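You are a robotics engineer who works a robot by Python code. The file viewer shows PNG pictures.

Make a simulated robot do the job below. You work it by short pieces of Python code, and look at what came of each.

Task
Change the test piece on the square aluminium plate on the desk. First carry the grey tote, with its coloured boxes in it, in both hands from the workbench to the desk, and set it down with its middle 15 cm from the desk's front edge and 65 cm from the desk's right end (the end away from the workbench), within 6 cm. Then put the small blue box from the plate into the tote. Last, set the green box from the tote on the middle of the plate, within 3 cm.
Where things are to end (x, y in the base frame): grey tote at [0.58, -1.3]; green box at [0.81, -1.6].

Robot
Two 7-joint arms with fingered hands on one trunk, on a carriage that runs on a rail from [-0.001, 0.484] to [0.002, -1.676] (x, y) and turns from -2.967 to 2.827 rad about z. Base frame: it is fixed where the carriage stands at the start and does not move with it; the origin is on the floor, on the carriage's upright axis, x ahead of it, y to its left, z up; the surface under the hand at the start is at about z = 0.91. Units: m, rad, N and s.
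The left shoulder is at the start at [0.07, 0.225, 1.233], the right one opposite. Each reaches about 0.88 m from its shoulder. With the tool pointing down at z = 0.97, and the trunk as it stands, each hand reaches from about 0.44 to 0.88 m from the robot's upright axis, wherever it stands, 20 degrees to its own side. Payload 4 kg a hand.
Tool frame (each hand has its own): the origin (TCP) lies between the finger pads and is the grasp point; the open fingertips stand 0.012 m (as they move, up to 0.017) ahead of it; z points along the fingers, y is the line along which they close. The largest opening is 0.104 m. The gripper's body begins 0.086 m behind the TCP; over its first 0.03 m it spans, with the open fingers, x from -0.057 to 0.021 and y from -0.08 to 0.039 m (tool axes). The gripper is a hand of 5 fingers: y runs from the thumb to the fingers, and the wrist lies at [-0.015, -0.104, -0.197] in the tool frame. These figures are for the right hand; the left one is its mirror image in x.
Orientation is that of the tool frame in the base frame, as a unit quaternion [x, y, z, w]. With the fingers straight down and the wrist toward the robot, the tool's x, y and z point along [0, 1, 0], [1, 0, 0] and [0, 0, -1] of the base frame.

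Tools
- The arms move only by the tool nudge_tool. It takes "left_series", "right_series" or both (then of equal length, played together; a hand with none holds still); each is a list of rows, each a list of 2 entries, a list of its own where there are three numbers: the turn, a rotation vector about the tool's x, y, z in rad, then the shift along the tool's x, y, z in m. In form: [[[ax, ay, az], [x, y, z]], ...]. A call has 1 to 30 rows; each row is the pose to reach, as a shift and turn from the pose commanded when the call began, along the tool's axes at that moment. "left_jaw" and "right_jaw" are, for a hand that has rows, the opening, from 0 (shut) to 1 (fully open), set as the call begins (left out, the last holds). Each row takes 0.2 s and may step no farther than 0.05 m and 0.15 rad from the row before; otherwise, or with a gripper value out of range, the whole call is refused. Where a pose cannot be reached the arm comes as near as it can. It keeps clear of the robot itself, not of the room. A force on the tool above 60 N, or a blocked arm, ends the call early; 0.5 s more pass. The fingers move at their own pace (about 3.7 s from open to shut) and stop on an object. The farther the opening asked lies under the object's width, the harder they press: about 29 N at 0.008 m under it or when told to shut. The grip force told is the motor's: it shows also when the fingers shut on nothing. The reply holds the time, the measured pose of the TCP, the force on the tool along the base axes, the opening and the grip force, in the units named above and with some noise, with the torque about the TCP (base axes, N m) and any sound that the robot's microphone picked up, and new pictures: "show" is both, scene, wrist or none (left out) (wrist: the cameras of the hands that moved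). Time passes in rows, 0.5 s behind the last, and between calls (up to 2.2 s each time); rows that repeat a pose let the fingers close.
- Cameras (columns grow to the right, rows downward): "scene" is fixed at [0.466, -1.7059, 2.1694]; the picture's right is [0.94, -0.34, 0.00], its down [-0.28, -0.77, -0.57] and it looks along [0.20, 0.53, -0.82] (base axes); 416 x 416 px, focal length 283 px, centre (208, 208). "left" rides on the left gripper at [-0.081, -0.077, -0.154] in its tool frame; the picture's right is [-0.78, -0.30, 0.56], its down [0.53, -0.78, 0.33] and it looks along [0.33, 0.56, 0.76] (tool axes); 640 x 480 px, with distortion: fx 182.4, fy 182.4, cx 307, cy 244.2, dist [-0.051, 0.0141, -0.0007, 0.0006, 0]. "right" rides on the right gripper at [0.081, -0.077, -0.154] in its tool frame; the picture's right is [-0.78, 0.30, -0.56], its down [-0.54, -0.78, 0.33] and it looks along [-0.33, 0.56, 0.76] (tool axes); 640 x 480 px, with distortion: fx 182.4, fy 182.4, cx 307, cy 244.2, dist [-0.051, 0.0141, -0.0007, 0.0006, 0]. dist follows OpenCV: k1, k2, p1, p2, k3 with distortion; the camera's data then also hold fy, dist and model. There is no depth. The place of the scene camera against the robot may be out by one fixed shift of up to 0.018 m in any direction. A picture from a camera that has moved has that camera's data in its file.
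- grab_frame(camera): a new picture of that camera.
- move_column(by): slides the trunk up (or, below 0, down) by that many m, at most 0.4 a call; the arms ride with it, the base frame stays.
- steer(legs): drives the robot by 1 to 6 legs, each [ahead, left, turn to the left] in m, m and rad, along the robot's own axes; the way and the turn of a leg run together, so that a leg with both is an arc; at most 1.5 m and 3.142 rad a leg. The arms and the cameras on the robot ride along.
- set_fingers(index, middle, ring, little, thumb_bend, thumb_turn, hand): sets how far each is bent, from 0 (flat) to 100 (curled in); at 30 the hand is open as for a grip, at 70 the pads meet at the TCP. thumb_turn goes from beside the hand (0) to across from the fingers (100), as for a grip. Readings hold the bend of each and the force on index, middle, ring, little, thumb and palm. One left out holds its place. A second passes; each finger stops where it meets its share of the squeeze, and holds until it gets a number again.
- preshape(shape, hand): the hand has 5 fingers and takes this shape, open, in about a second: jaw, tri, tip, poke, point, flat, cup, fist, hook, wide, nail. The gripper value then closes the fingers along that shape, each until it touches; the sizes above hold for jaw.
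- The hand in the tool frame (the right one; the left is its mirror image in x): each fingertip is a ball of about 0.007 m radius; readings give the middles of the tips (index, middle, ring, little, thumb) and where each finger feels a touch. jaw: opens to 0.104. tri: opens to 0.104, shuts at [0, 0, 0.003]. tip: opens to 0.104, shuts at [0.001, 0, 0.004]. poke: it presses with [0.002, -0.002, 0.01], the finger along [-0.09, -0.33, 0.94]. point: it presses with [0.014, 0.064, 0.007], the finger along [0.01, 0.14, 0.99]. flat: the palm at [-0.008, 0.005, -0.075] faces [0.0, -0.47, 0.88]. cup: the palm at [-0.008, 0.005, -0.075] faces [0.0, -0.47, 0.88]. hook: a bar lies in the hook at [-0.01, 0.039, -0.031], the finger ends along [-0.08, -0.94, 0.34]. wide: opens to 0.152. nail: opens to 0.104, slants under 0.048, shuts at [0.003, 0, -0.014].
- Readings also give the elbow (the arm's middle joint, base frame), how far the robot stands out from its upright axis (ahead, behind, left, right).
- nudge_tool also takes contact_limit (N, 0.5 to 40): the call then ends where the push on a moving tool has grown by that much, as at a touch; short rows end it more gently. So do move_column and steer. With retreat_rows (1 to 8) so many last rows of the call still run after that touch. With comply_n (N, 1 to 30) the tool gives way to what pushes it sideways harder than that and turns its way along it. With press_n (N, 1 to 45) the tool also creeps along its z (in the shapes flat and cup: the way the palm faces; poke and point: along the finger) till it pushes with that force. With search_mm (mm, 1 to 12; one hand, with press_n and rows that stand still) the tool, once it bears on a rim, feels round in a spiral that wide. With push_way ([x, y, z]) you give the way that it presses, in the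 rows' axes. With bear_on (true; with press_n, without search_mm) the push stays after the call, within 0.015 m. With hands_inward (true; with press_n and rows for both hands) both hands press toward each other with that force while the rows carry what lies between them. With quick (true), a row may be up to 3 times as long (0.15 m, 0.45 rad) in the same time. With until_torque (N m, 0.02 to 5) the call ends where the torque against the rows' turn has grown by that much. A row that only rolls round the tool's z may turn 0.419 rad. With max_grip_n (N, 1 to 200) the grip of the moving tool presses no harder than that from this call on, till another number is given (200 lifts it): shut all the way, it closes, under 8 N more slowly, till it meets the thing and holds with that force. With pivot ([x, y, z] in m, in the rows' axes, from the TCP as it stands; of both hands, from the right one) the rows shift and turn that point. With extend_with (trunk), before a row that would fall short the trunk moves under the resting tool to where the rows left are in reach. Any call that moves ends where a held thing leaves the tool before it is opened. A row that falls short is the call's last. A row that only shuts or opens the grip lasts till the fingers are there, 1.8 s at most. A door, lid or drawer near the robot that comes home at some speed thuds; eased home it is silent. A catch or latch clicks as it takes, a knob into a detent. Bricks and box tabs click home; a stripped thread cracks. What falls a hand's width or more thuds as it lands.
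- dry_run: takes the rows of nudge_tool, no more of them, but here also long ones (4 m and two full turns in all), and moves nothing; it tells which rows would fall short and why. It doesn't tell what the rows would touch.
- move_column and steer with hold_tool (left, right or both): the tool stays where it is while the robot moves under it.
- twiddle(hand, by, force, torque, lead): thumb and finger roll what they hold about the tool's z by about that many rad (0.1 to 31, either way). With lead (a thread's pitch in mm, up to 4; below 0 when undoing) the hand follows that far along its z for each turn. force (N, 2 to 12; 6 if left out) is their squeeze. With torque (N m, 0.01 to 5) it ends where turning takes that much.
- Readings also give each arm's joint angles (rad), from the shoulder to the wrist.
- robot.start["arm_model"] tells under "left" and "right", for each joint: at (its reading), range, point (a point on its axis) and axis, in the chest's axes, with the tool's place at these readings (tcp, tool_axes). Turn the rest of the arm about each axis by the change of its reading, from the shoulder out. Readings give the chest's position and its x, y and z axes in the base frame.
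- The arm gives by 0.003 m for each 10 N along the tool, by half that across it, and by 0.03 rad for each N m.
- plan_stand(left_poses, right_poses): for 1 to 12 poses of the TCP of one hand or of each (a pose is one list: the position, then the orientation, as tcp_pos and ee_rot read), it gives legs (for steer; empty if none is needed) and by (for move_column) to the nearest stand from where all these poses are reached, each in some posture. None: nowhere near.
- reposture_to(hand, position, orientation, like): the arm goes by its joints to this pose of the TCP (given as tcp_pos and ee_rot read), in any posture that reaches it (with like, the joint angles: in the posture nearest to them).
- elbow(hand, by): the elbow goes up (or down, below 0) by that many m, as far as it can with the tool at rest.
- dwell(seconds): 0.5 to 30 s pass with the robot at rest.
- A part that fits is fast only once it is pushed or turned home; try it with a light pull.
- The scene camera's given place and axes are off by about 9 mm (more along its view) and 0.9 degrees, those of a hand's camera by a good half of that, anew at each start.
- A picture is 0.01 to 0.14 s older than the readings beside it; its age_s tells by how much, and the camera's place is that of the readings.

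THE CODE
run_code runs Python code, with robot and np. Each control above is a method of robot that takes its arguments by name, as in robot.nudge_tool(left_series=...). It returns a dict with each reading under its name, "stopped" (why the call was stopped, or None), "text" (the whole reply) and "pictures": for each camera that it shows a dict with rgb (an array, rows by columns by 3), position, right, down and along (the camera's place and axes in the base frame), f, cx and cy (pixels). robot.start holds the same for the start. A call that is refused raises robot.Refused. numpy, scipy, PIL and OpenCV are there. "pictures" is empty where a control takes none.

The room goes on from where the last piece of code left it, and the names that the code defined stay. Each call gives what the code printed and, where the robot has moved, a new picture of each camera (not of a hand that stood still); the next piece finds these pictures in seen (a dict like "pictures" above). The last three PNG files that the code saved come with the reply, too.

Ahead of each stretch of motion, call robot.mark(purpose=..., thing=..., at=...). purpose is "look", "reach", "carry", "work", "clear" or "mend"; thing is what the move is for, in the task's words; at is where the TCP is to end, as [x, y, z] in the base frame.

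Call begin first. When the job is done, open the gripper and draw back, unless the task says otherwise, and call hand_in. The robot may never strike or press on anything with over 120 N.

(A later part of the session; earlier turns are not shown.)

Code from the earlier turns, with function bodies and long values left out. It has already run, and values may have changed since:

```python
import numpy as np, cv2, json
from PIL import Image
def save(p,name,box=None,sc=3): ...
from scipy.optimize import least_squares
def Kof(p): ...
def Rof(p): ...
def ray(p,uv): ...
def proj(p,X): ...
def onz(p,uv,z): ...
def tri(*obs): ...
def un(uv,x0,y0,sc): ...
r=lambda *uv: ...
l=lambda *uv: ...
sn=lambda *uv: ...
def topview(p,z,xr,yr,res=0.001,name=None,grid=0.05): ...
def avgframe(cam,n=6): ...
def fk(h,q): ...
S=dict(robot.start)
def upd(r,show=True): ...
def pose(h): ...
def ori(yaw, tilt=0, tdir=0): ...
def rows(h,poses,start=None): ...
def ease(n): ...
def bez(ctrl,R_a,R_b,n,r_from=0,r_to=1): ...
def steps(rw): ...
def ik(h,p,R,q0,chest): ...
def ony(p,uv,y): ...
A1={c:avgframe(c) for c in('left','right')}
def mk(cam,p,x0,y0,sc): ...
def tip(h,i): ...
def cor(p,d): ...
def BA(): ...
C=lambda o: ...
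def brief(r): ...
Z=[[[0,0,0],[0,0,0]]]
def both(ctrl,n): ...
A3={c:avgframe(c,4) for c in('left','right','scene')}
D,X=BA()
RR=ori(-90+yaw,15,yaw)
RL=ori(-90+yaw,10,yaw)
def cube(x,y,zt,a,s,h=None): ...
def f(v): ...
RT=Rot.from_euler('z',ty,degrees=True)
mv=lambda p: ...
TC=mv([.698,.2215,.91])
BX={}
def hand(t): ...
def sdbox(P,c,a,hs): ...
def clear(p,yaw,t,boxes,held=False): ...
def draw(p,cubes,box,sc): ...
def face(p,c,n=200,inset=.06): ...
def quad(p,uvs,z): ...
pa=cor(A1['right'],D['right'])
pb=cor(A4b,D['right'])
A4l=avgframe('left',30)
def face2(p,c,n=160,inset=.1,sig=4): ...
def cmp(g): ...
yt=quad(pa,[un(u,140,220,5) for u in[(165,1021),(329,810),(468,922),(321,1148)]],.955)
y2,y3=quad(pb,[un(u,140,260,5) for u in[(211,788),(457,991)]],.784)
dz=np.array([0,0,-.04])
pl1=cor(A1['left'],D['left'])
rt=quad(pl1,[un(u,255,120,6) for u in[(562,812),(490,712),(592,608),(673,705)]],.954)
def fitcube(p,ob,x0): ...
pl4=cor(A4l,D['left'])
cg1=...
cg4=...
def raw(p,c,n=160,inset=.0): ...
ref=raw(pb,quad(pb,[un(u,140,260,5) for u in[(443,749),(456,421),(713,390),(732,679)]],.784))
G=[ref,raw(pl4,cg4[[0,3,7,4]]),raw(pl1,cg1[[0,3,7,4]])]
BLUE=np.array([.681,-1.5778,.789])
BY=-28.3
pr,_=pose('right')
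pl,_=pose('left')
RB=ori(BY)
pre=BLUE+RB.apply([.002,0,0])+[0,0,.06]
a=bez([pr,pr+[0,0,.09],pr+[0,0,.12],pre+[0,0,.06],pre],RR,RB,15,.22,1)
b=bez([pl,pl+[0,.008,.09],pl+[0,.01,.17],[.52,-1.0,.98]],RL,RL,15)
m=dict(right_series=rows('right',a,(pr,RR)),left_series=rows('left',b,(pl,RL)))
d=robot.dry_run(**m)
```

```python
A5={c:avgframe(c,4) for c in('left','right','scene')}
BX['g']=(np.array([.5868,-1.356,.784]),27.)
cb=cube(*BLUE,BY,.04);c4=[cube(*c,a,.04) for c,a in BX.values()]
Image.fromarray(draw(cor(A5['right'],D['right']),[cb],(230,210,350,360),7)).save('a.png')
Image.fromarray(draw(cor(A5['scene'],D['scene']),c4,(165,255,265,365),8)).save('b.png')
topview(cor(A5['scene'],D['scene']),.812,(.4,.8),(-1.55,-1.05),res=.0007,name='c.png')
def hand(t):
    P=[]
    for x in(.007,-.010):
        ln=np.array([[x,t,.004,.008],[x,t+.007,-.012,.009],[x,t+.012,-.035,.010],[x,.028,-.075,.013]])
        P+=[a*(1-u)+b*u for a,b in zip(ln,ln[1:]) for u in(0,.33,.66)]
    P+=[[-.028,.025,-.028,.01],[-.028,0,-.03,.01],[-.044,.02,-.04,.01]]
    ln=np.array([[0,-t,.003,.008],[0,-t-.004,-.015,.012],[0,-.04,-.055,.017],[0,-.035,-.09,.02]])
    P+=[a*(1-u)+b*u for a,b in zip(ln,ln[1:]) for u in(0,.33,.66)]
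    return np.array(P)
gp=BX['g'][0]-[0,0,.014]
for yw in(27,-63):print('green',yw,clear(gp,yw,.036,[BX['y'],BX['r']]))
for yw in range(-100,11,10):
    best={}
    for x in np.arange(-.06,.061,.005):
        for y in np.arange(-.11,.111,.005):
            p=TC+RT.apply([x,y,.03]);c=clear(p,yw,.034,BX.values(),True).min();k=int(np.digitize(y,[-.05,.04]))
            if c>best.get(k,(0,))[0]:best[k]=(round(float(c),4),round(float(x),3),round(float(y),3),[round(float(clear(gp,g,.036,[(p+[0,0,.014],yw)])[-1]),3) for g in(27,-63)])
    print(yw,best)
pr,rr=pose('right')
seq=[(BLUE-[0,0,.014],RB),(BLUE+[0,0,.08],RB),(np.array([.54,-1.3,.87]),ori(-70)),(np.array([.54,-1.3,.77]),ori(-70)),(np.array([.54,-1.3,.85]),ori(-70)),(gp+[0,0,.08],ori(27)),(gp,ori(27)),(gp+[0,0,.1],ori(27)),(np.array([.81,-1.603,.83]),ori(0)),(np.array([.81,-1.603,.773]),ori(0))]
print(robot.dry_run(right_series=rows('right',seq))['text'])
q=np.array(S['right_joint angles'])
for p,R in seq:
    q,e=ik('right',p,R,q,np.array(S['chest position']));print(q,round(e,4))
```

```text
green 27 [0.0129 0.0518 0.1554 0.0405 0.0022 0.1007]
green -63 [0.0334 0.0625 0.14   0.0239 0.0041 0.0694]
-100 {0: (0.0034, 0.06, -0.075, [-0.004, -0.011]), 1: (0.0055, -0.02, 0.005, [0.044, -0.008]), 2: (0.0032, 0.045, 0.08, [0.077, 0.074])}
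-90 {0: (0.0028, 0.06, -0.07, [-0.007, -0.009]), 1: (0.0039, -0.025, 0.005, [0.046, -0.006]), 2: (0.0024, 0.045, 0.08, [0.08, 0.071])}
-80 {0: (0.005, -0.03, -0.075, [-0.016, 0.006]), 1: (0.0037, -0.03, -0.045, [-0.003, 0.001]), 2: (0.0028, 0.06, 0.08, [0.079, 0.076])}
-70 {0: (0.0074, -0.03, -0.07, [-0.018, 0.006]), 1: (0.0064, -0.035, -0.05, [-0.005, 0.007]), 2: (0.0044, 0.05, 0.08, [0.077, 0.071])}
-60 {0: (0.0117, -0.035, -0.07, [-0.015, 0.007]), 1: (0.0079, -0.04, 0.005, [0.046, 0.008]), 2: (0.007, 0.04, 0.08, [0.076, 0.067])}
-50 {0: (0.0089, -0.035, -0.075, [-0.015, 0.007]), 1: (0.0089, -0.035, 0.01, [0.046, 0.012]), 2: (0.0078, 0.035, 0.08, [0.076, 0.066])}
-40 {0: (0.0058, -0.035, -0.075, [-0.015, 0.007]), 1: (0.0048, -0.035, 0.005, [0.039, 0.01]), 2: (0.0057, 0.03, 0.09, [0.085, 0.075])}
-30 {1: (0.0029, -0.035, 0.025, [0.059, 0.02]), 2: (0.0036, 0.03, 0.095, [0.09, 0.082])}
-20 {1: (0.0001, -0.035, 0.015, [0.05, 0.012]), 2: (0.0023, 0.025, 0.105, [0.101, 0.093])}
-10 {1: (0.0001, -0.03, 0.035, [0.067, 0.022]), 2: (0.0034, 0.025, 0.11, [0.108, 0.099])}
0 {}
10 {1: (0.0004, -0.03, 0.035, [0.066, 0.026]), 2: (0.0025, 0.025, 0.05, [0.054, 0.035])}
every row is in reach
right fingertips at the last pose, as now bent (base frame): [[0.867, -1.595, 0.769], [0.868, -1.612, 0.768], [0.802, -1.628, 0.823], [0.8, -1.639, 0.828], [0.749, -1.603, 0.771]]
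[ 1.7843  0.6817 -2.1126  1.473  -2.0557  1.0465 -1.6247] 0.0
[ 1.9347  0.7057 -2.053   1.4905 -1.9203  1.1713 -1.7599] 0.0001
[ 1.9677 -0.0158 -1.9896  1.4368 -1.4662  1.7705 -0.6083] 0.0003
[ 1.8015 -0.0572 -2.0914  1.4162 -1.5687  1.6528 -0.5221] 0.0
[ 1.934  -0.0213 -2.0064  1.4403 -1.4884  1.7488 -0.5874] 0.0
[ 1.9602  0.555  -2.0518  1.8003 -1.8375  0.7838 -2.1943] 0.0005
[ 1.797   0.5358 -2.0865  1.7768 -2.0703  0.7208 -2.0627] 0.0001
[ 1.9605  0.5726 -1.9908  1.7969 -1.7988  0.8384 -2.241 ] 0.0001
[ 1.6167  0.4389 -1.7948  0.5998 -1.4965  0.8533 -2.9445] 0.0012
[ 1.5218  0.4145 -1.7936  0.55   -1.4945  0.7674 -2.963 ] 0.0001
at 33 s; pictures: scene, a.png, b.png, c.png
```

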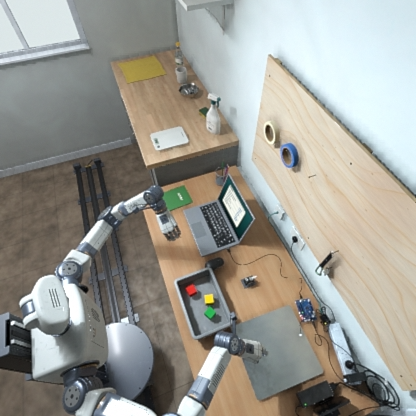

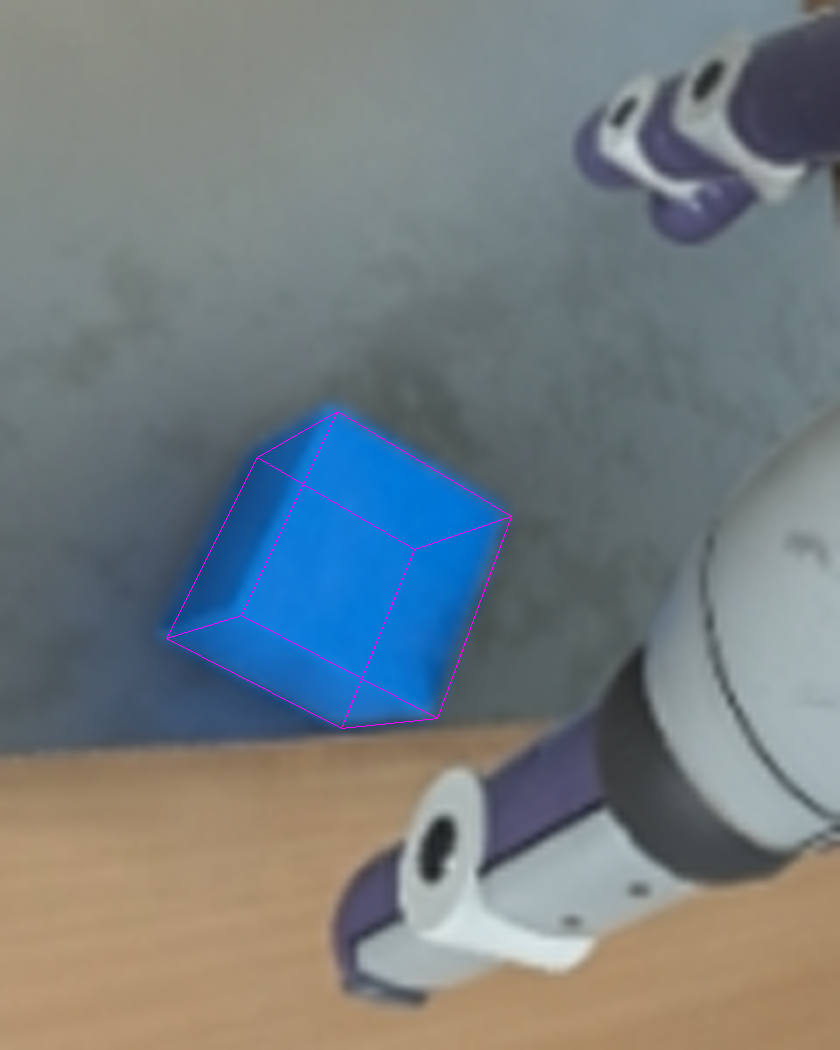

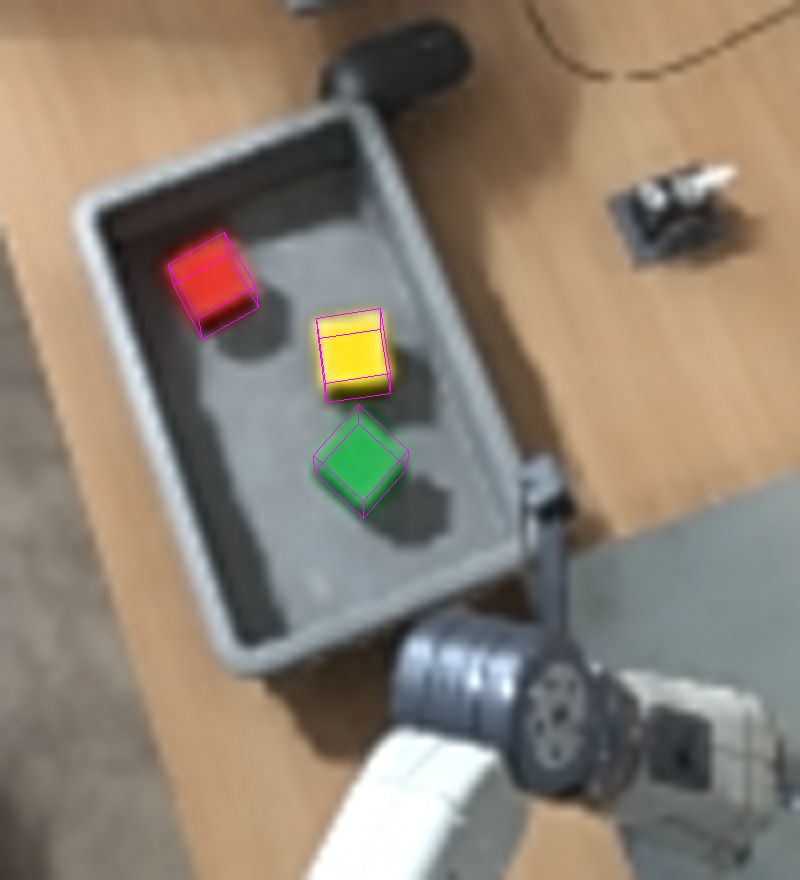

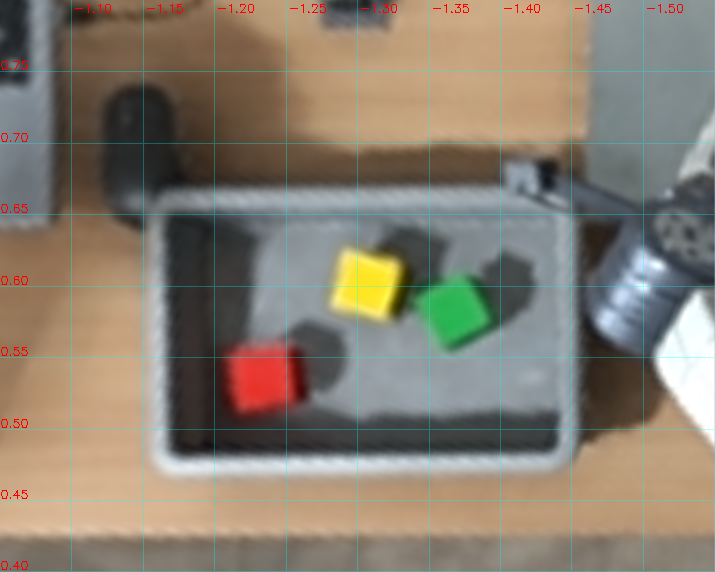

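```python
pr,rr=pose('right');g=BLUE+RB.apply([.001,0,0])-[0,0,.015]
a=bez([pr,g+[0,0,.04],g],rr,RB,6)
brief(robot.nudge_tool(right_series=rows('right',a),right_jaw=.58))
if S['stopped'] is None and np.linalg.norm(pose('right')[0]-g)<.005:
    upd(robot.nudge_tool(right_series=Z,right_jaw=.25,max_grip_n=12))
```

```text
t 35.0 stopped None
  left ('tcp_pos', [0.521, -1.0, 0.9812]) ('ee_rot', [0.996, 0.006, 0.087, 0.0]) ('wrist_force', [-0.1, -0.2, 0.6]) ('moment', [-0.01, -0.01, 0.0]) ('gripper_width', 0.0311) ('finger_force', 0.0) ('finger forces', [0.0, 0.0, 0.0, 0.0, 0.0, 0.0])
  right ('tcp_pos', [0.6805, -1.5761, 0.7737]) ('ee_rot', [0.858, 0.514, -0.001, 0.001]) ('wrist_force', [-0.7, 0.0, 0.3]) ('moment', [0.02, -0.01, -0.01]) ('gripper_width', 0.0593) ('finger_force', 0.1) ('finger forces', [0.0, 0.0, 0.0, 0.1, 0.0, 0.1])
  | right joints allow a turn about the tool's z of: [1.571, -0.873]
  | trunk travel left (down, up): [-0.533, 0.407]
  | robot x, y, heading: [0.0069, -1.2955, 0.014]
  | chest position: [0.0022, -1.293, 1.0387]
t: 36.3
left_tcp_pos: [0.521, -0.9999, 0.9811]
left_ee_rot: [0.996, 0.006, 0.087, 0.0]
left_wrist_force: [0.2, -1.1, -0.9]
left_mean force: [-0.12, -0.35, 0.16]
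left_moment: [0.03, 0.0, 0.02]
left_gripper_width: 0.0311
left_finger_force: 0.0
left_shape: jaw
left_bend: [59.0, 59.0, 59.0, 59.0, 57.0, 100.0]
left_finger forces: [0.0, 0.1, 0.1, 0.0, 0.1, 0.0]
left_fingertips: [[-0.0064, 0.0219, 0.0042], [0.011, 0.0208, 0.0042], [0.0285, 0.0223, 0.0005], [0.0432, 0.0231, -0.0119], [0.0003, -0.0228, 0.0021]]
left_joint angles: [1.203, 0.925, -0.564, 1.616, 1.819, -1.77, -0.92]
left_elbow: [0.274, -0.7998, 0.9734]
right_tcp_pos: [0.6803, -1.5762, 0.774]
right_ee_rot: [0.858, 0.514, -0.001, 0.001]
right_wrist_force: [0.2, 0.7, -0.4]
right_mean force: [0.0, -0.12, 0.04]
right_moment: [0.0, 0.02, -0.01]
right_gripper_width: 0.0371
right_finger_force: 12.4
right_shape: tri
right_bend: [56.0, 56.0, 99.0, 100.0, 55.0, 100.0]
right_finger forces: [5.4, 5.4, 0.0, 0.1, 10.8, 0.0]
right_fingertips: [[0.0088, 0.0252, 0.0046], [-0.0092, 0.0254, 0.0041], [-0.0251, -0.0081, -0.0612], [-0.0359, -0.0071, -0.0669], [0.0006, -0.0254, 0.004]]
right_touch: [[0.0087, 0.0216, 0.0038], [-0.0097, 0.0205, 0.004], -, -, [-0.0006, -0.0199, 0.0023]]
right_joint angles: [1.803, 0.698, -2.138, 1.494, -2.053, 1.042, -1.613]
right_elbow: [0.3418, -1.7213, 1.0909]
right joints allow a turn about the tool's z of: [1.571, -0.873]
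trunk travel left (down, up): [-0.533, 0.407]
robot x, y, heading: [0.0069, -1.2955, 0.014]
stands out: [0.729, 0.228, 1.999, 0.604]
chest position: [0.0022, -1.2929, 1.0387]
chest axes: [[0.9999, 0.0125, 0.0], [-0.0125, 0.9999, 0.0], [0.0, 0.0, 1.0]]
at 36 s; pictures: scene, right
```

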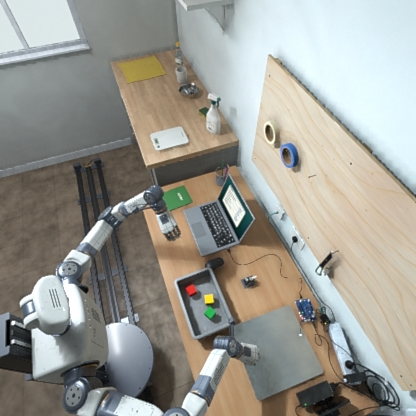

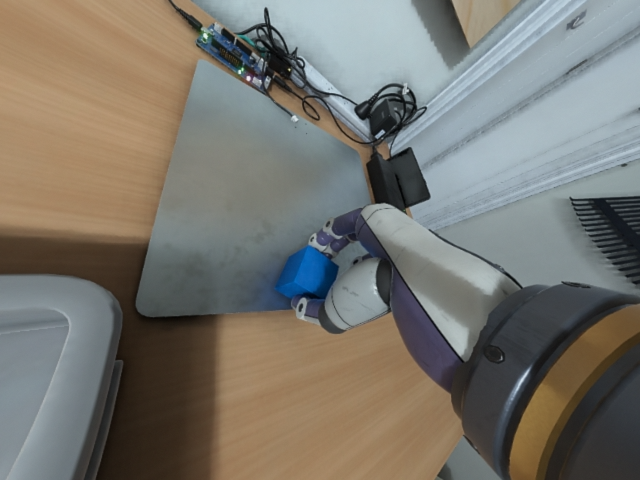

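```python
pr,rr=pose('right');RP=ori(-55);P=TC+RT.apply([-.037,.008,0]);P[2]=.769
print(P,clear(P,-55,.033,BX.values(),True))
a=bez([pr,pr+[0,0,.16],P+[0,0,.17],P+[0,0,.055]],rr,RP,15);rw=rows('right',a);print(steps(rw),[p for p,_ in a])
d=robot.dry_run(right_series=rw);print(d['text'].split('\n')[0])
if 'every row' in d['text']:
    robot.mark(purpose='carry',thing='small blue box',at=P.tolist())
    brief(robot.nudge_tool(right_series=rw))
A6={c:avgframe(c,20 if c=='right' else 3) for c in('left','right','scene')}
Image.fromarray(draw(cor(A6['right'],D['right']),c4+[cube(P[0],P[1],.784,-55,.04)],(150,180,390,440),4)).save('a.png')
Image.fromarray(draw(cor(A6['left'],D['left']),c4+[cube(P[0],P[1],.784,-55,.04)],(250,120,380,260),7)).save('b.png')
```

```text
[ 0.5317 -1.2939  0.769 ] [0.0833 0.0131 0.0795 0.092  0.0096 0.0151 0.0097]
(np.float64(0.0400721551790825), 0.0444589774786254) [array([ 0.6801, -1.5759,  0.7828]), array([ 0.6789, -1.5736,  0.7997]), array([ 0.6751, -1.5662,  0.8223]), array([ 0.6671, -1.5511,  0.8467]), array([ 0.6549, -1.5279,  0.8687]), array([ 0.6393, -1.4983,  0.8858]), array([ 0.6217, -1.4649,  0.8971]), array([ 0.6033, -1.4298,  0.9026]), array([ 0.5849, -1.3949,  0.9023]), array([ 0.5676, -1.3621,  0.8964]), array([ 0.5526, -1.3335,  0.8849]), array([ 0.5411, -1.3117,  0.8682]), array([ 0.5344, -1.2989,  0.8491]), array([ 0.532 , -1.2944,  0.8328]), array([ 0.5317, -1.2939,  0.824 ])]
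every row is in reach
t 39.8 stopped None
  left ('tcp_pos', [0.5211, -1.0, 0.9811]) ('ee_rot', [0.996, 0.006, 0.087, -0.001]) ('wrist_force', [-0.7, -0.1, -0.5]) ('moment', [0.0, -0.02, 0.01]) ('gripper_width', 0.0311) ('finger_force', 0.0) ('finger forces', [0.0, 0.0, 0.0, 0.0, 0.0, 0.0])
  right ('tcp_pos', [0.5327, -1.2917, 0.8232]) ('ee_rot', [0.954, 0.3, -0.001, 0.0]) ('wrist_force', [-1.1, -0.6, -0.6]) ('moment', [0.01, -0.01, -0.03]) ('gripper_width', 0.0362) ('finger_force', 12.3) ('finger forces', [4.9, 5.9, 0.0, 0.1, 10.9, 0.0])
  | right joints allow a turn about the tool's z of: [4.189, -1.92]
  | trunk travel left (down, up): [-0.533, 0.407]
  | robot x, y, heading: [0.0069, -1.2955, 0.014]
  | chest position: [0.0013, -1.2936, 1.0397]
at 40 s; pictures: scene, right, a.png, b.png
```

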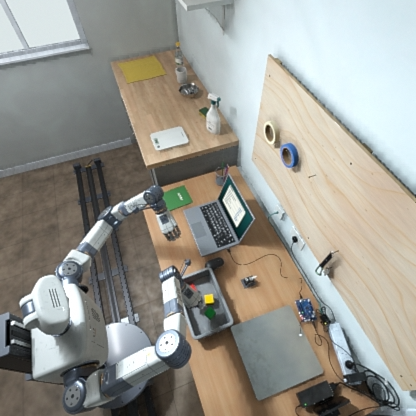

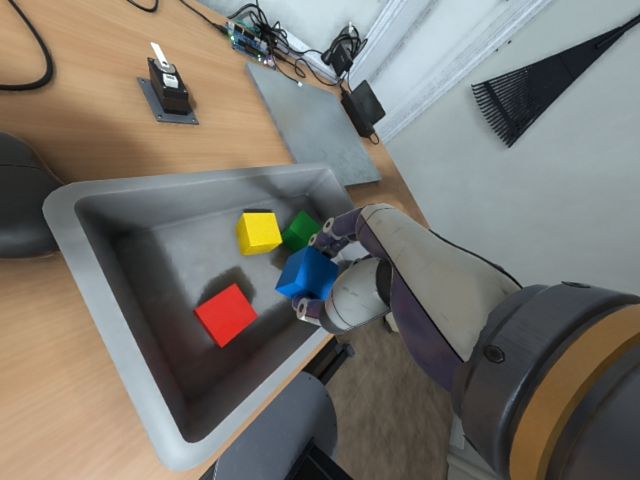

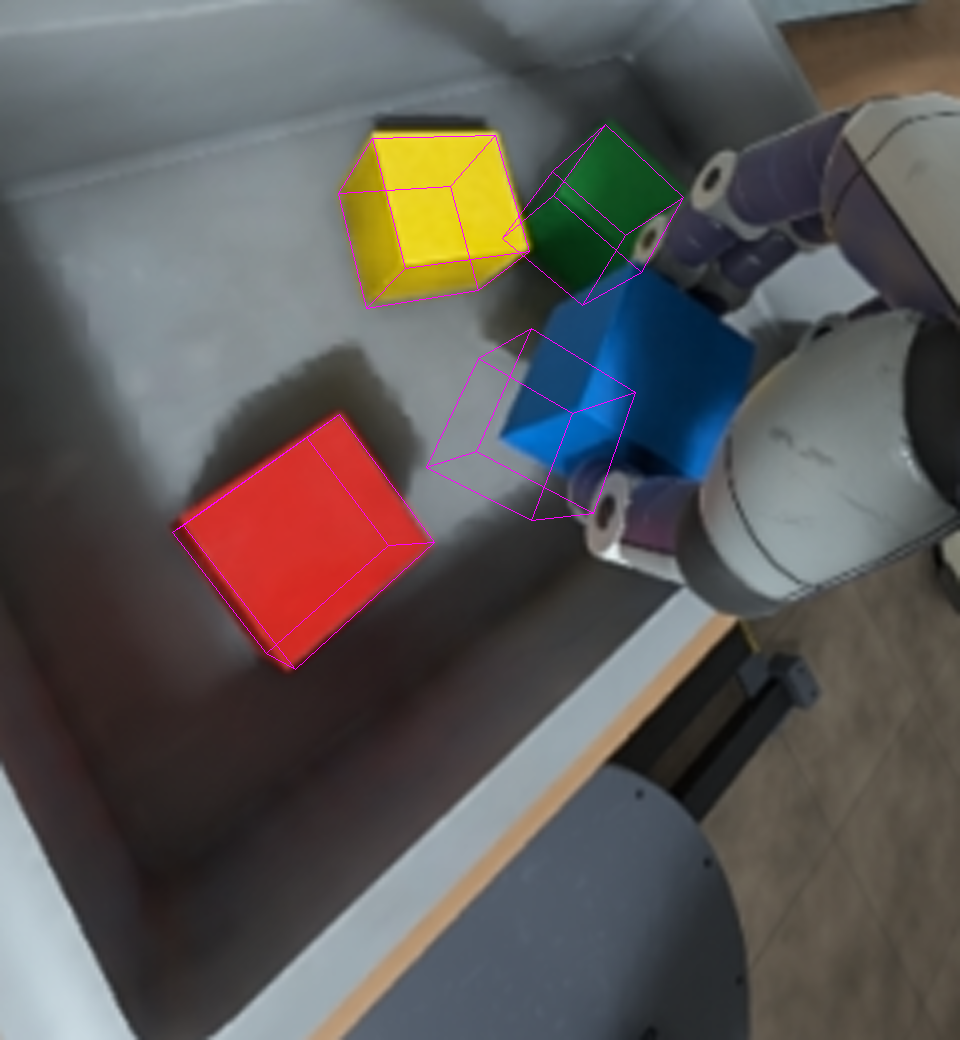

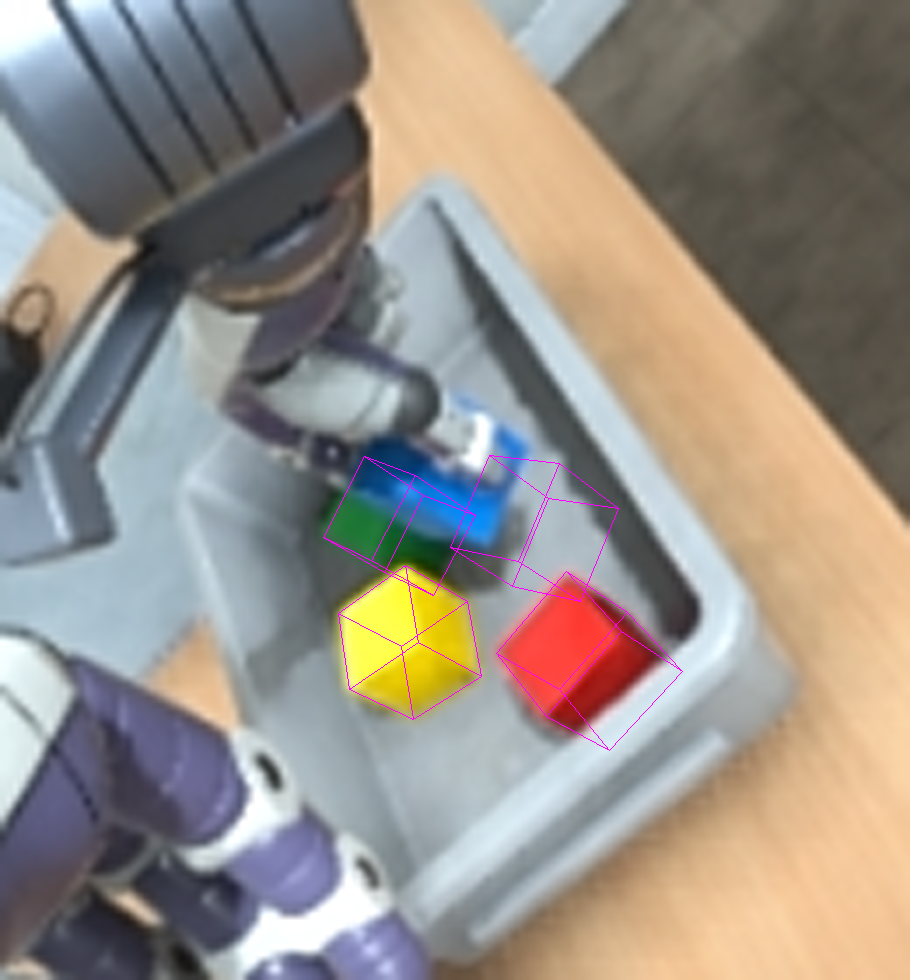

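```python
pr,rr=pose('right')
brief(robot.nudge_tool(right_series=rows('right',bez([pr,P+[0,0,.008]],rr,RP,4))))
if S['stopped'] is None and np.linalg.norm(S['right_wrist_force'])<3:
    brief(robot.nudge_tool(right_series=[[[0,0,0],[0,0,.003*i]] for i in range(1,6)],contact_limit=3))
    if S['stopped'] and abs(S['right_tcp_pos'][2]-.769)<.004:
        robot.mark(purpose='clear',thing='small blue box',at=(P+[0,0,.07]).tolist())
        brief(robot.nudge_tool(right_series=Z,right_jaw=.5))
```

```text
t 41.0 stopped None
  left ('tcp_pos', [0.5209, -0.9998, 0.9812]) ('ee_rot', [0.996, 0.006, 0.087, 0.0]) ('wrist_force', [-0.7, -0.4, 0.5]) ('moment', [0.0, 0.03, -0.03]) ('gripper_width', 0.0311) ('finger_force', 0.0) ('finger forces', [0.0, 0.0, 0.0, 0.0, 0.0, 0.0])
  right ('tcp_pos', [0.5315, -1.2964, 0.779]) ('ee_rot', [0.953, 0.302, -0.001, 0.0]) ('wrist_force', [-0.5, -0.4, -0.7]) ('moment', [0.01, -0.02, -0.02]) ('gripper_width', 0.0362) ('finger_force', 12.1) ('finger forces', [4.8, 6.0, 0.1, 0.0, 10.8, 0.1])
  | right joints allow a turn about the tool's z of: [4.189, -1.92]
  | trunk travel left (down, up): [-0.533, 0.407]
  | robot x, y, heading: [0.0069, -1.2955, 0.014]
  | chest position: [0.0011, -1.2936, 1.0397]
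t 42.7 stopped stopped in row 5 (right hand): the force on the tool changed by as much as was asked; the commanded pose now lies on the row's line, as far along as the tool got
  left ('tcp_pos', [0.5207, -0.9999, 0.9812]) ('ee_rot', [0.996, 0.006, 0.087, 0.0]) ('wrist_force', [0.1, -0.2, 0.5]) ('moment', [-0.03, 0.06, 0.0]) ('gripper_width', 0.0311) ('finger_force', 0.0) ('finger forces', [0.0, 0.0, 0.0, 0.0, 0.0, 0.1])
  right ('tcp_pos', [0.531, -1.2962, 0.7677]) ('ee_rot', [0.953, 0.302, -0.001, 0.0]) ('wrist_force', [-0.5, 0.3, 0.8]) ('moment', [-0.02, 0.01, -0.02]) ('gripper_width', 0.0358) ('finger_force', 12.1) ('finger forces', [4.7, 5.7, 0.1, 0.1, 10.5, 0.1])
  | right joints allow a turn about the tool's z of: [4.189, -1.92]
  | trunk travel left (down, up): [-0.534, 0.406]
  | robot x, y, heading: [0.0069, -1.2955, 0.014]
  | chest position: [0.001, -1.2936, 1.0397]
  | stopped in row 5 (right hand): the force on the tool changed by as much as was asked; the commanded pose now lies on the row's line, as far along as the tool got
t 44.0 stopped None
  left ('tcp_pos', [0.5209, -0.9999, 0.9812]) ('ee_rot', [0.996, 0.006, 0.087, 0.0]) ('wrist_force', [0.0, -0.7, -0.4]) ('moment', [0.02, 0.02, 0.01]) ('gripper_width', 0.0311) ('finger_force', 0.1) ('finger forces', [0.1, 0.0, 0.0, 0.0, 0.0, 0.0])
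  right ('tcp_pos', [0.5312, -1.2963, 0.7674]) ('ee_rot', [0.953, 0.302, -0.001, 0.0]) ('wrist_force', [-0.8, -1.0, -0.4]) ('moment', [-0.01, -0.02, 0.01]) ('gripper_width', 0.0521) ('finger_force', 0.1) ('finger forces', [0.0, 0.1, 0.0, 0.0, 0.0, 0.1])
  | right joints allow a turn about the tool's z of: [4.189, -1.92]
  | trunk travel left (down, up): [-0.534, 0.406]
  | robot x, y, heading: [0.0069, -1.2955, 0.014]
  | chest position: [0.0011, -1.2936, 1.0397]
at 44 s; pictures: scene, right
```

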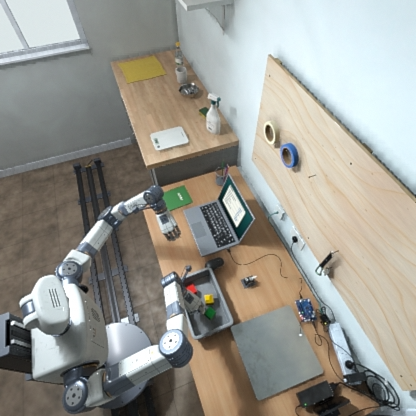

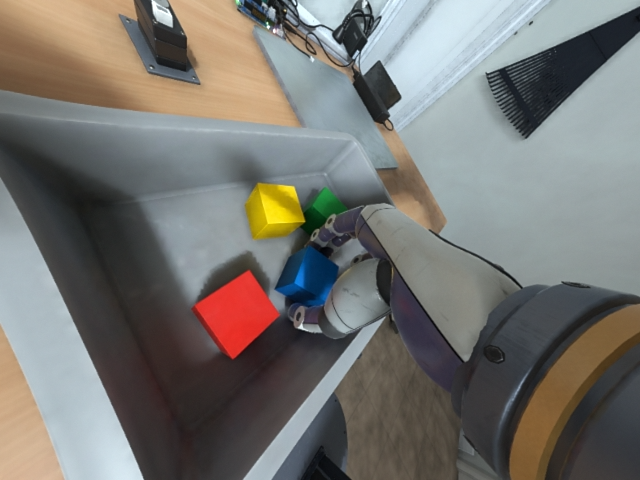

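```python
pr,rr=pose('right');BX['b']=(np.array([pr[0],pr[1],.784]),-55.)
RG=ori(26);gp=np.array([.5872,-1.3562,.770])+RG.apply([-.003,0,0])
print(gp,clear(gp,26,.034,[BX[k] for k in'yrbg']))
a=bez([pr,pr+[0,0,.085],gp+[0,0,.085],gp+[0,0,.05]],rr,RG,17,.18,1);rw=rows('right',a);print(steps(rw))
cl=[round(float(clear(p,np.degrees(np.arctan2(*R.apply([0,1,0])[[1,0]])),.034,BX.values()).min()),3) for p,R in a];print(cl)
d=robot.dry_run(right_series=rw);print(d['text'].split('\n')[0])
if 'every row' in d['text'] and min(cl)>.003:
    robot.mark(purpose='reach',thing='green box',at=gp.tolist())
    brief(robot.nudge_tool(right_series=rw))
A7={c:avgframe(c,25 if c=='right' else 3) for c in('left','right')}
c4=[cube(*c,a,.04) for c,a in BX.values()]
Image.fromarray(draw(cor(A7['right'],D['right']),c4,(130,190,370,450),4)).save('a.png')
```

```text
[ 0.5885 -1.3589  0.77  ] [0.0128 0.0531 0.1599 0.0369 0.0066 0.1045 0.0466 0.0058]
(np.float64(0.01194627772713388), 0.14407028871544225)
[0.006, 0.006, 0.005, 0.004, 0.007, 0.014, 0.023, 0.028, 0.035, 0.042, 0.045, 0.045, 0.039, 0.032, 0.028, 0.025, 0.024]
every row is in reach
t 47.9 stopped None
  left ('tcp_pos', [0.5209, -0.9999, 0.9811]) ('ee_rot', [0.996, 0.006, 0.087, -0.001]) ('wrist_force', [0.0, -0.2, -0.4]) ('moment', [0.02, 0.01, 0.0]) ('gripper_width', 0.0311) ('finger_force', 0.1) ('finger forces', [0.0, 0.1, 0.0, 0.0, 0.1, 0.0])
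  right ('tcp_pos', [0.5889, -1.361, 0.82]) ('ee_rot', [0.532, 0.847, 0.002, 0.001]) ('wrist_force', [0.2, -0.5, -0.2]) ('moment', [0.01, -0.03, -0.01]) ('gripper_width', 0.0522) ('finger_force', 0.0) ('finger forces', [0.1, 0.0, 0.0, 0.0, 0.0, 0.0])
  | right joints allow a turn about the tool's z of: [5.76, -0.349]
  | trunk travel left (down, up): [-0.534, 0.406]
  | robot x, y, heading: [0.0069, -1.2955, 0.014]
  | chest position: [0.0008, -1.2941, 1.0394]
at 48 s; pictures: scene, right, a.png
```

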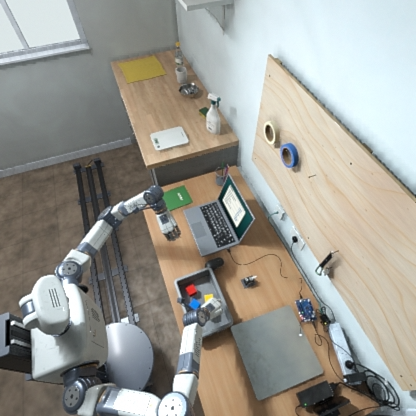

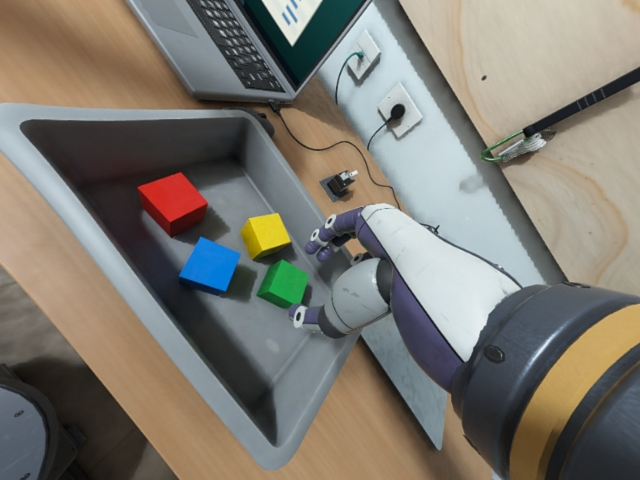

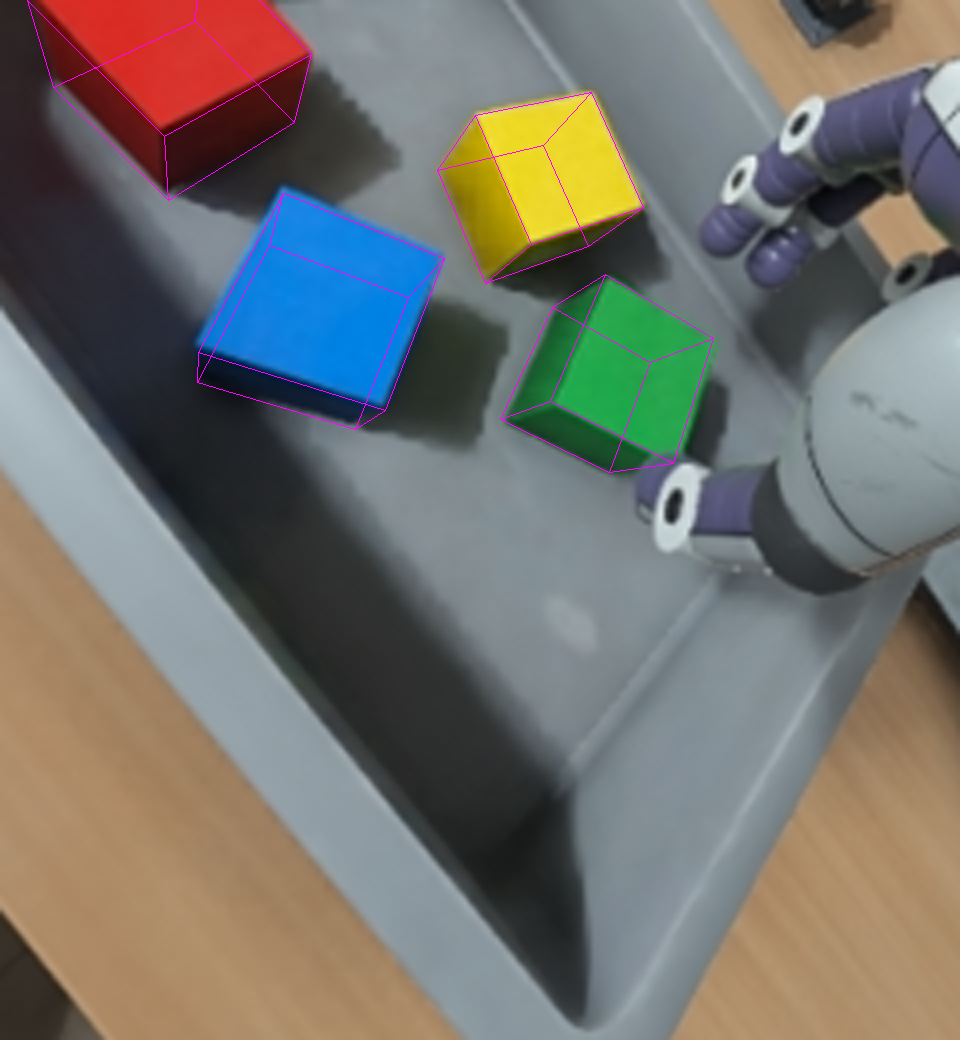

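```python
p7=cor(A7['right'],D['right']);cg=c4[0]
ref=face2(pb,quad(pb,[un(u,140,260,5) for u in[(443,749),(456,421),(713,390),(732,679)]],.784),inset=.14,sig=5)
G=[ref,face2(p7,cg[[0,1,2,3]],inset=.14),face2(p7,cg[[3,2,6,7]],inset=.14),face2(p7,cg[[0,3,7,4]],inset=.14)]
for g_ in G:print(cmp(g_))
Image.fromarray(cv2.resize(np.clip(np.hstack(G)*50+128,0,255).astype('u1'),None,fx=2,fy=2)).save('a.png')
```

```text
[ 1.    0.14  0.02  0.14 -0.33 -0.06 -0.05  0.18]
[ 0.42  0.08 -0.04  0.07 -0.31 -0.22 -0.03  0.01]
[-0.17 -0.23 -0.37  0.    0.07  0.    0.37  0.13]
[ 0.06 -0.08 -0.1  -0.05 -0.18 -0.21 -0.21  0.04]
at 48 s; pictures: a.png
```

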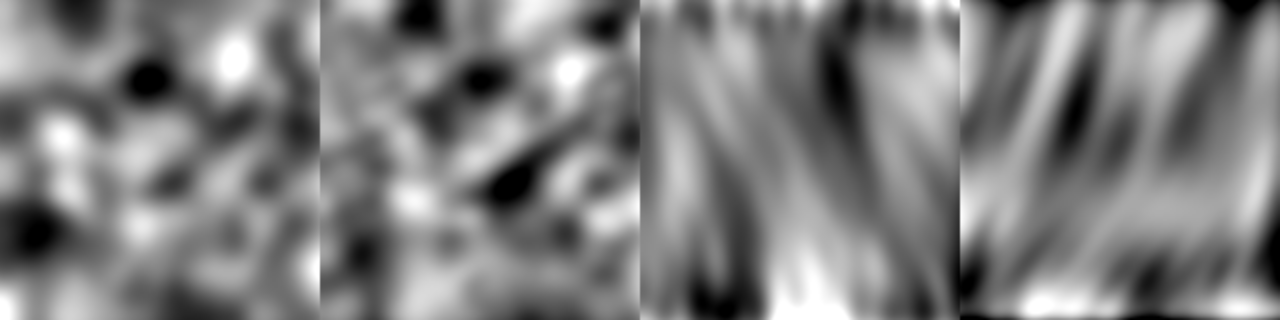

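```python
pr,rr=pose('right')
brief(robot.nudge_tool(right_series=rows('right',bez([pr,gp+[0,0,.03],gp],rr,RG,5)),right_jaw=.54))
if S['stopped'] is None and np.linalg.norm(pose('right')[0]-gp)<.005 and max(S['right_finger forces'])<1:
    upd(robot.nudge_tool(right_series=Z,right_jaw=.25,max_grip_n=12))
A8=avgframe('scene',4)
a=topview(cor(A5['right'],D['right']),.749,(.6,1.0),(-1.8,-1.4),res=.0007);b=topview(cor(A8,D['scene']),.749,(.6,1.0),(-1.8,-1.4),res=.0007)
Image.fromarray(np.hstack([a,b])).save('a.png')
```

```text
t 49.2 stopped None
  left ('tcp_pos', [0.521, -0.9999, 0.9812]) ('ee_rot', [0.996, 0.006, 0.087, -0.001]) ('wrist_force', [0.5, -0.2, 0.5]) ('moment', [-0.01, -0.03, -0.01]) ('gripper_width', 0.0311) ('finger_force', 0.0) ('finger forces', [0.0, 0.0, 0.0, 0.1, 0.0, 0.1])
  right ('tcp_pos', [0.5874, -1.3566, 0.7691]) ('ee_rot', [0.529, 0.849, 0.0, 0.0]) ('wrist_force', [0.9, 0.2, -0.7]) ('moment', [-0.01, 0.01, -0.04]) ('gripper_width', 0.0554) ('finger_force', 0.1) ('finger forces', [0.0, 0.1, 0.0, 0.0, 0.0, 0.0])
  | right joints allow a turn about the tool's z of: [5.76, -0.349]
  | trunk travel left (down, up): [-0.534, 0.406]
  | robot x, y, heading: [0.0069, -1.2955, 0.014]
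  | chest position: [0.0009, -1.294, 1.0394]
t: 50.6
left_tcp_pos: [0.521, -0.9999, 0.9812]
left_ee_rot: [0.996, 0.006, 0.087, 0.0]
left_wrist_force: [-0.2, 0.2, -0.3]
left_mean force: [-0.24, -0.17, -0.03]
left_moment: [0.02, -0.05, 0.01]
left_gripper_width: 0.0311
left_finger_force: 0.1
left_shape: jaw
left_bend: [59.0, 59.0, 59.0, 59.0, 57.0, 100.0]
left_finger forces: [0.0, 0.0, 0.1, 0.1, 0.1, 0.0]
left_fingertips: [[-0.0064, 0.0219, 0.0042], [0.011, 0.0208, 0.0042], [0.0285, 0.0223, 0.0005], [0.0432, 0.0231, -0.0119], [0.0003, -0.0228, 0.0021]]
left_joint angles: [1.196, 0.927, -0.564, 1.62, 1.819, -1.766, -0.922]
left_elbow: [0.2716, -0.8028, 0.9789]
right_tcp_pos: [0.5875, -1.3567, 0.7692]
right_ee_rot: [0.529, 0.849, 0.0, 0.0]
right_wrist_force: [-0.1, -0.2, 0.2]
right_mean force: [0.03, -0.13, 0.09]
right_moment: [0.04, 0.03, 0.03]
right_gripper_width: 0.0353
right_finger_force: 11.6
right_shape: tri
right_bend: [57.0, 57.0, 99.0, 100.0, 56.0, 100.0]
right_finger forces: [5.6, 5.2, 0.0, 0.0, 10.8, 0.0]
right_fingertips: [[0.0082, 0.0242, 0.0044], [-0.0091, 0.0239, 0.0043], [-0.0248, -0.0072, -0.062], [-0.0362, -0.0072, -0.067], [-0.0009, -0.0262, 0.0025]]
right_touch: [[0.0076, 0.0186, 0.0043], [-0.0091, 0.0193, 0.0046], -, -, [-0.0003, -0.0209, 0.002]]
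right_joint angles: [1.806, 0.552, -2.103, 1.792, -2.093, 0.723, -2.025]
right_elbow: [0.3705, -1.6762, 1.1014]
right joints allow a turn about the tool's z of: [5.76, -0.349]
trunk travel left (down, up): [-0.534, 0.406]
robot x, y, heading: [0.0069, -1.2955, 0.014]
stands out: [0.648, 0.228, 1.999, 0.604]
chest position: [0.0009, -1.294, 1.0394]
chest axes: [[0.9999, 0.0125, 0.0], [-0.0125, 0.9999, 0.0], [0.0, 0.0, 1.0]]
at 51 s; pictures: scene, right, a.png
```

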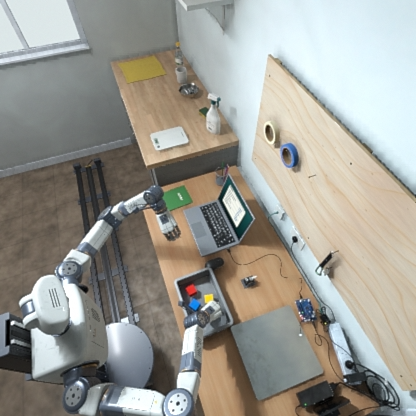

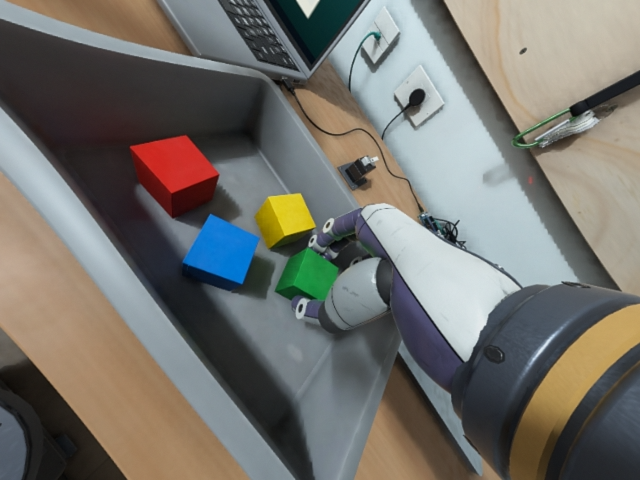

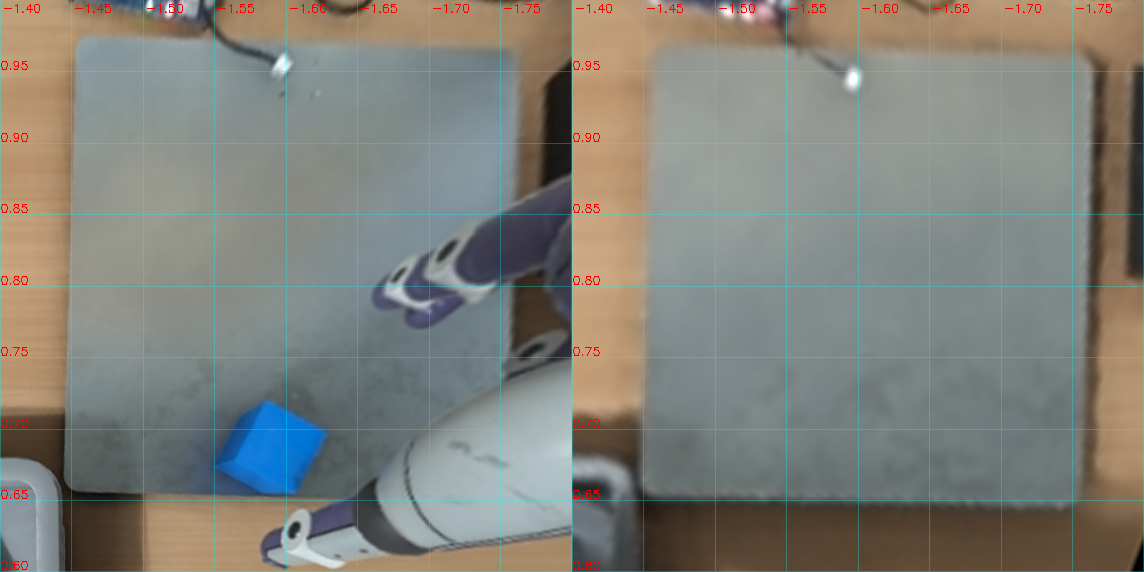

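```python
pr,rr=pose('right');RE=ori(-6);E=np.array([.808,-1.603,.775])
a=bez([pr,pr+[0,0,.13],pr+[0,0,.17],E+[0,0,.14],E+[0,0,.009]],rr,RE,18,.12,.75);rw=rows('right',a);print(steps(rw))
cl=[round(float(min(clear(p+dz_,np.degrees(np.arctan2(*R.apply([0,1,0])[[1,0]])),.026,[BX[k] for k in'yrb'],True).min() for dz_ in(np.zeros(3),np.array([0,0,-.016])))),3) for p,R in a];print(cl)
d=robot.dry_run(right_series=rw+rows('right',[(E-[0,0,.006],RE)]));print(d['text'].split('\n')[0])
if 'every row' in d['text'] and min(cl[2:])>.003:
    robot.mark(purpose='carry',thing='green box',at=E.tolist())
    brief(robot.nudge_tool(right_series=rw))
    pr,rr=pose('right')
    if S['stopped'] is None and np.linalg.norm((pr-E)[:2])<.008:
        n=int(np.ceil((pr[2]-E[2]+.006)/.003))
        brief(robot.nudge_tool(right_series=[[[0,0,0],[0,0,.003*i]] for i in range(1,n+1)],contact_limit=3))
```

```text
(np.float64(0.03757847681074598), 0.07024554692110174)
[0.006, 0.009, 0.015, 0.029, 0.037, 0.049, 0.059, 0.064, 0.064, 0.065, 0.08, 0.103, 0.126, 0.145, 0.156, 0.16, 0.161, 0.161]
every row is in reach
t 54.7 stopped None
  left ('tcp_pos', [0.521, -1.0, 0.9811]) ('ee_rot', [0.996, 0.006, 0.087, -0.001]) ('wrist_force', [-1.4, 0.4, -0.2]) ('moment', [0.0, 0.03, -0.01]) ('gripper_width', 0.0311) ('finger_force', 0.0) ('finger forces', [0.1, 0.1, 0.0, 0.0, 0.1, 0.1])
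  right ('tcp_pos', [0.809, -1.6027, 0.7833]) ('ee_rot', [0.744, 0.668, -0.001, -0.001]) ('wrist_force', [-0.6, 0.5, 0.5]) ('moment', [0.01, 0.01, 0.01]) ('gripper_width', 0.0342) ('finger_force', 12.2) ('finger forces', [5.6, 5.7, 0.1, 0.0, 11.2, 0.1])
  | right joints allow a turn about the tool's z of: [0.698, 0.0]
  | trunk travel left (down, up): [-0.534, 0.406]
  | robot x, y, heading: [0.007, -1.2955, 0.014]
  | chest position: [0.0024, -1.2943, 1.0395]
t 56.2 stopped stopped in row 5 (right hand): the force on the tool changed by as much as was asked; the commanded pose now lies on the row's line, as far along as the tool got
  left ('tcp_pos', [0.5207, -0.9997, 0.9812]) ('ee_rot', [0.996, 0.006, 0.087, 0.0]) ('wrist_force', [0.2, -0.1, 0.4]) ('moment', [-0.02, 0.02, -0.02]) ('gripper_width', 0.0311) ('finger_force', 0.1) ('finger forces', [0.1, 0.0, 0.0, 0.0, 0.1, 0.1])
  right ('tcp_pos', [0.8082, -1.604, 0.7755]) ('ee_rot', [0.744, 0.668, -0.003, -0.001]) ('wrist_force', [-0.1, 0.9, 0.3]) ('moment', [-0.04, -0.01, -0.01]) ('gripper_width', 0.0347) ('finger_force', 12.1) ('finger forces', [5.9, 5.2, 0.0, 0.0, 11.2, 0.0])
  | right joints allow a turn about the tool's z of: [0.698, 0.0]
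  | trunk travel left (down, up): [-0.534, 0.406]
  | robot x, y, heading: [0.0069, -1.2955, 0.014]
  | chest position: [0.0021, -1.2941, 1.0395]
  | stopped in row 5 (right hand): the force on the tool changed by as much as was asked; the commanded pose now lies on the row's line, as far along as the tool got
at 56 s; pictures: scene, right
```

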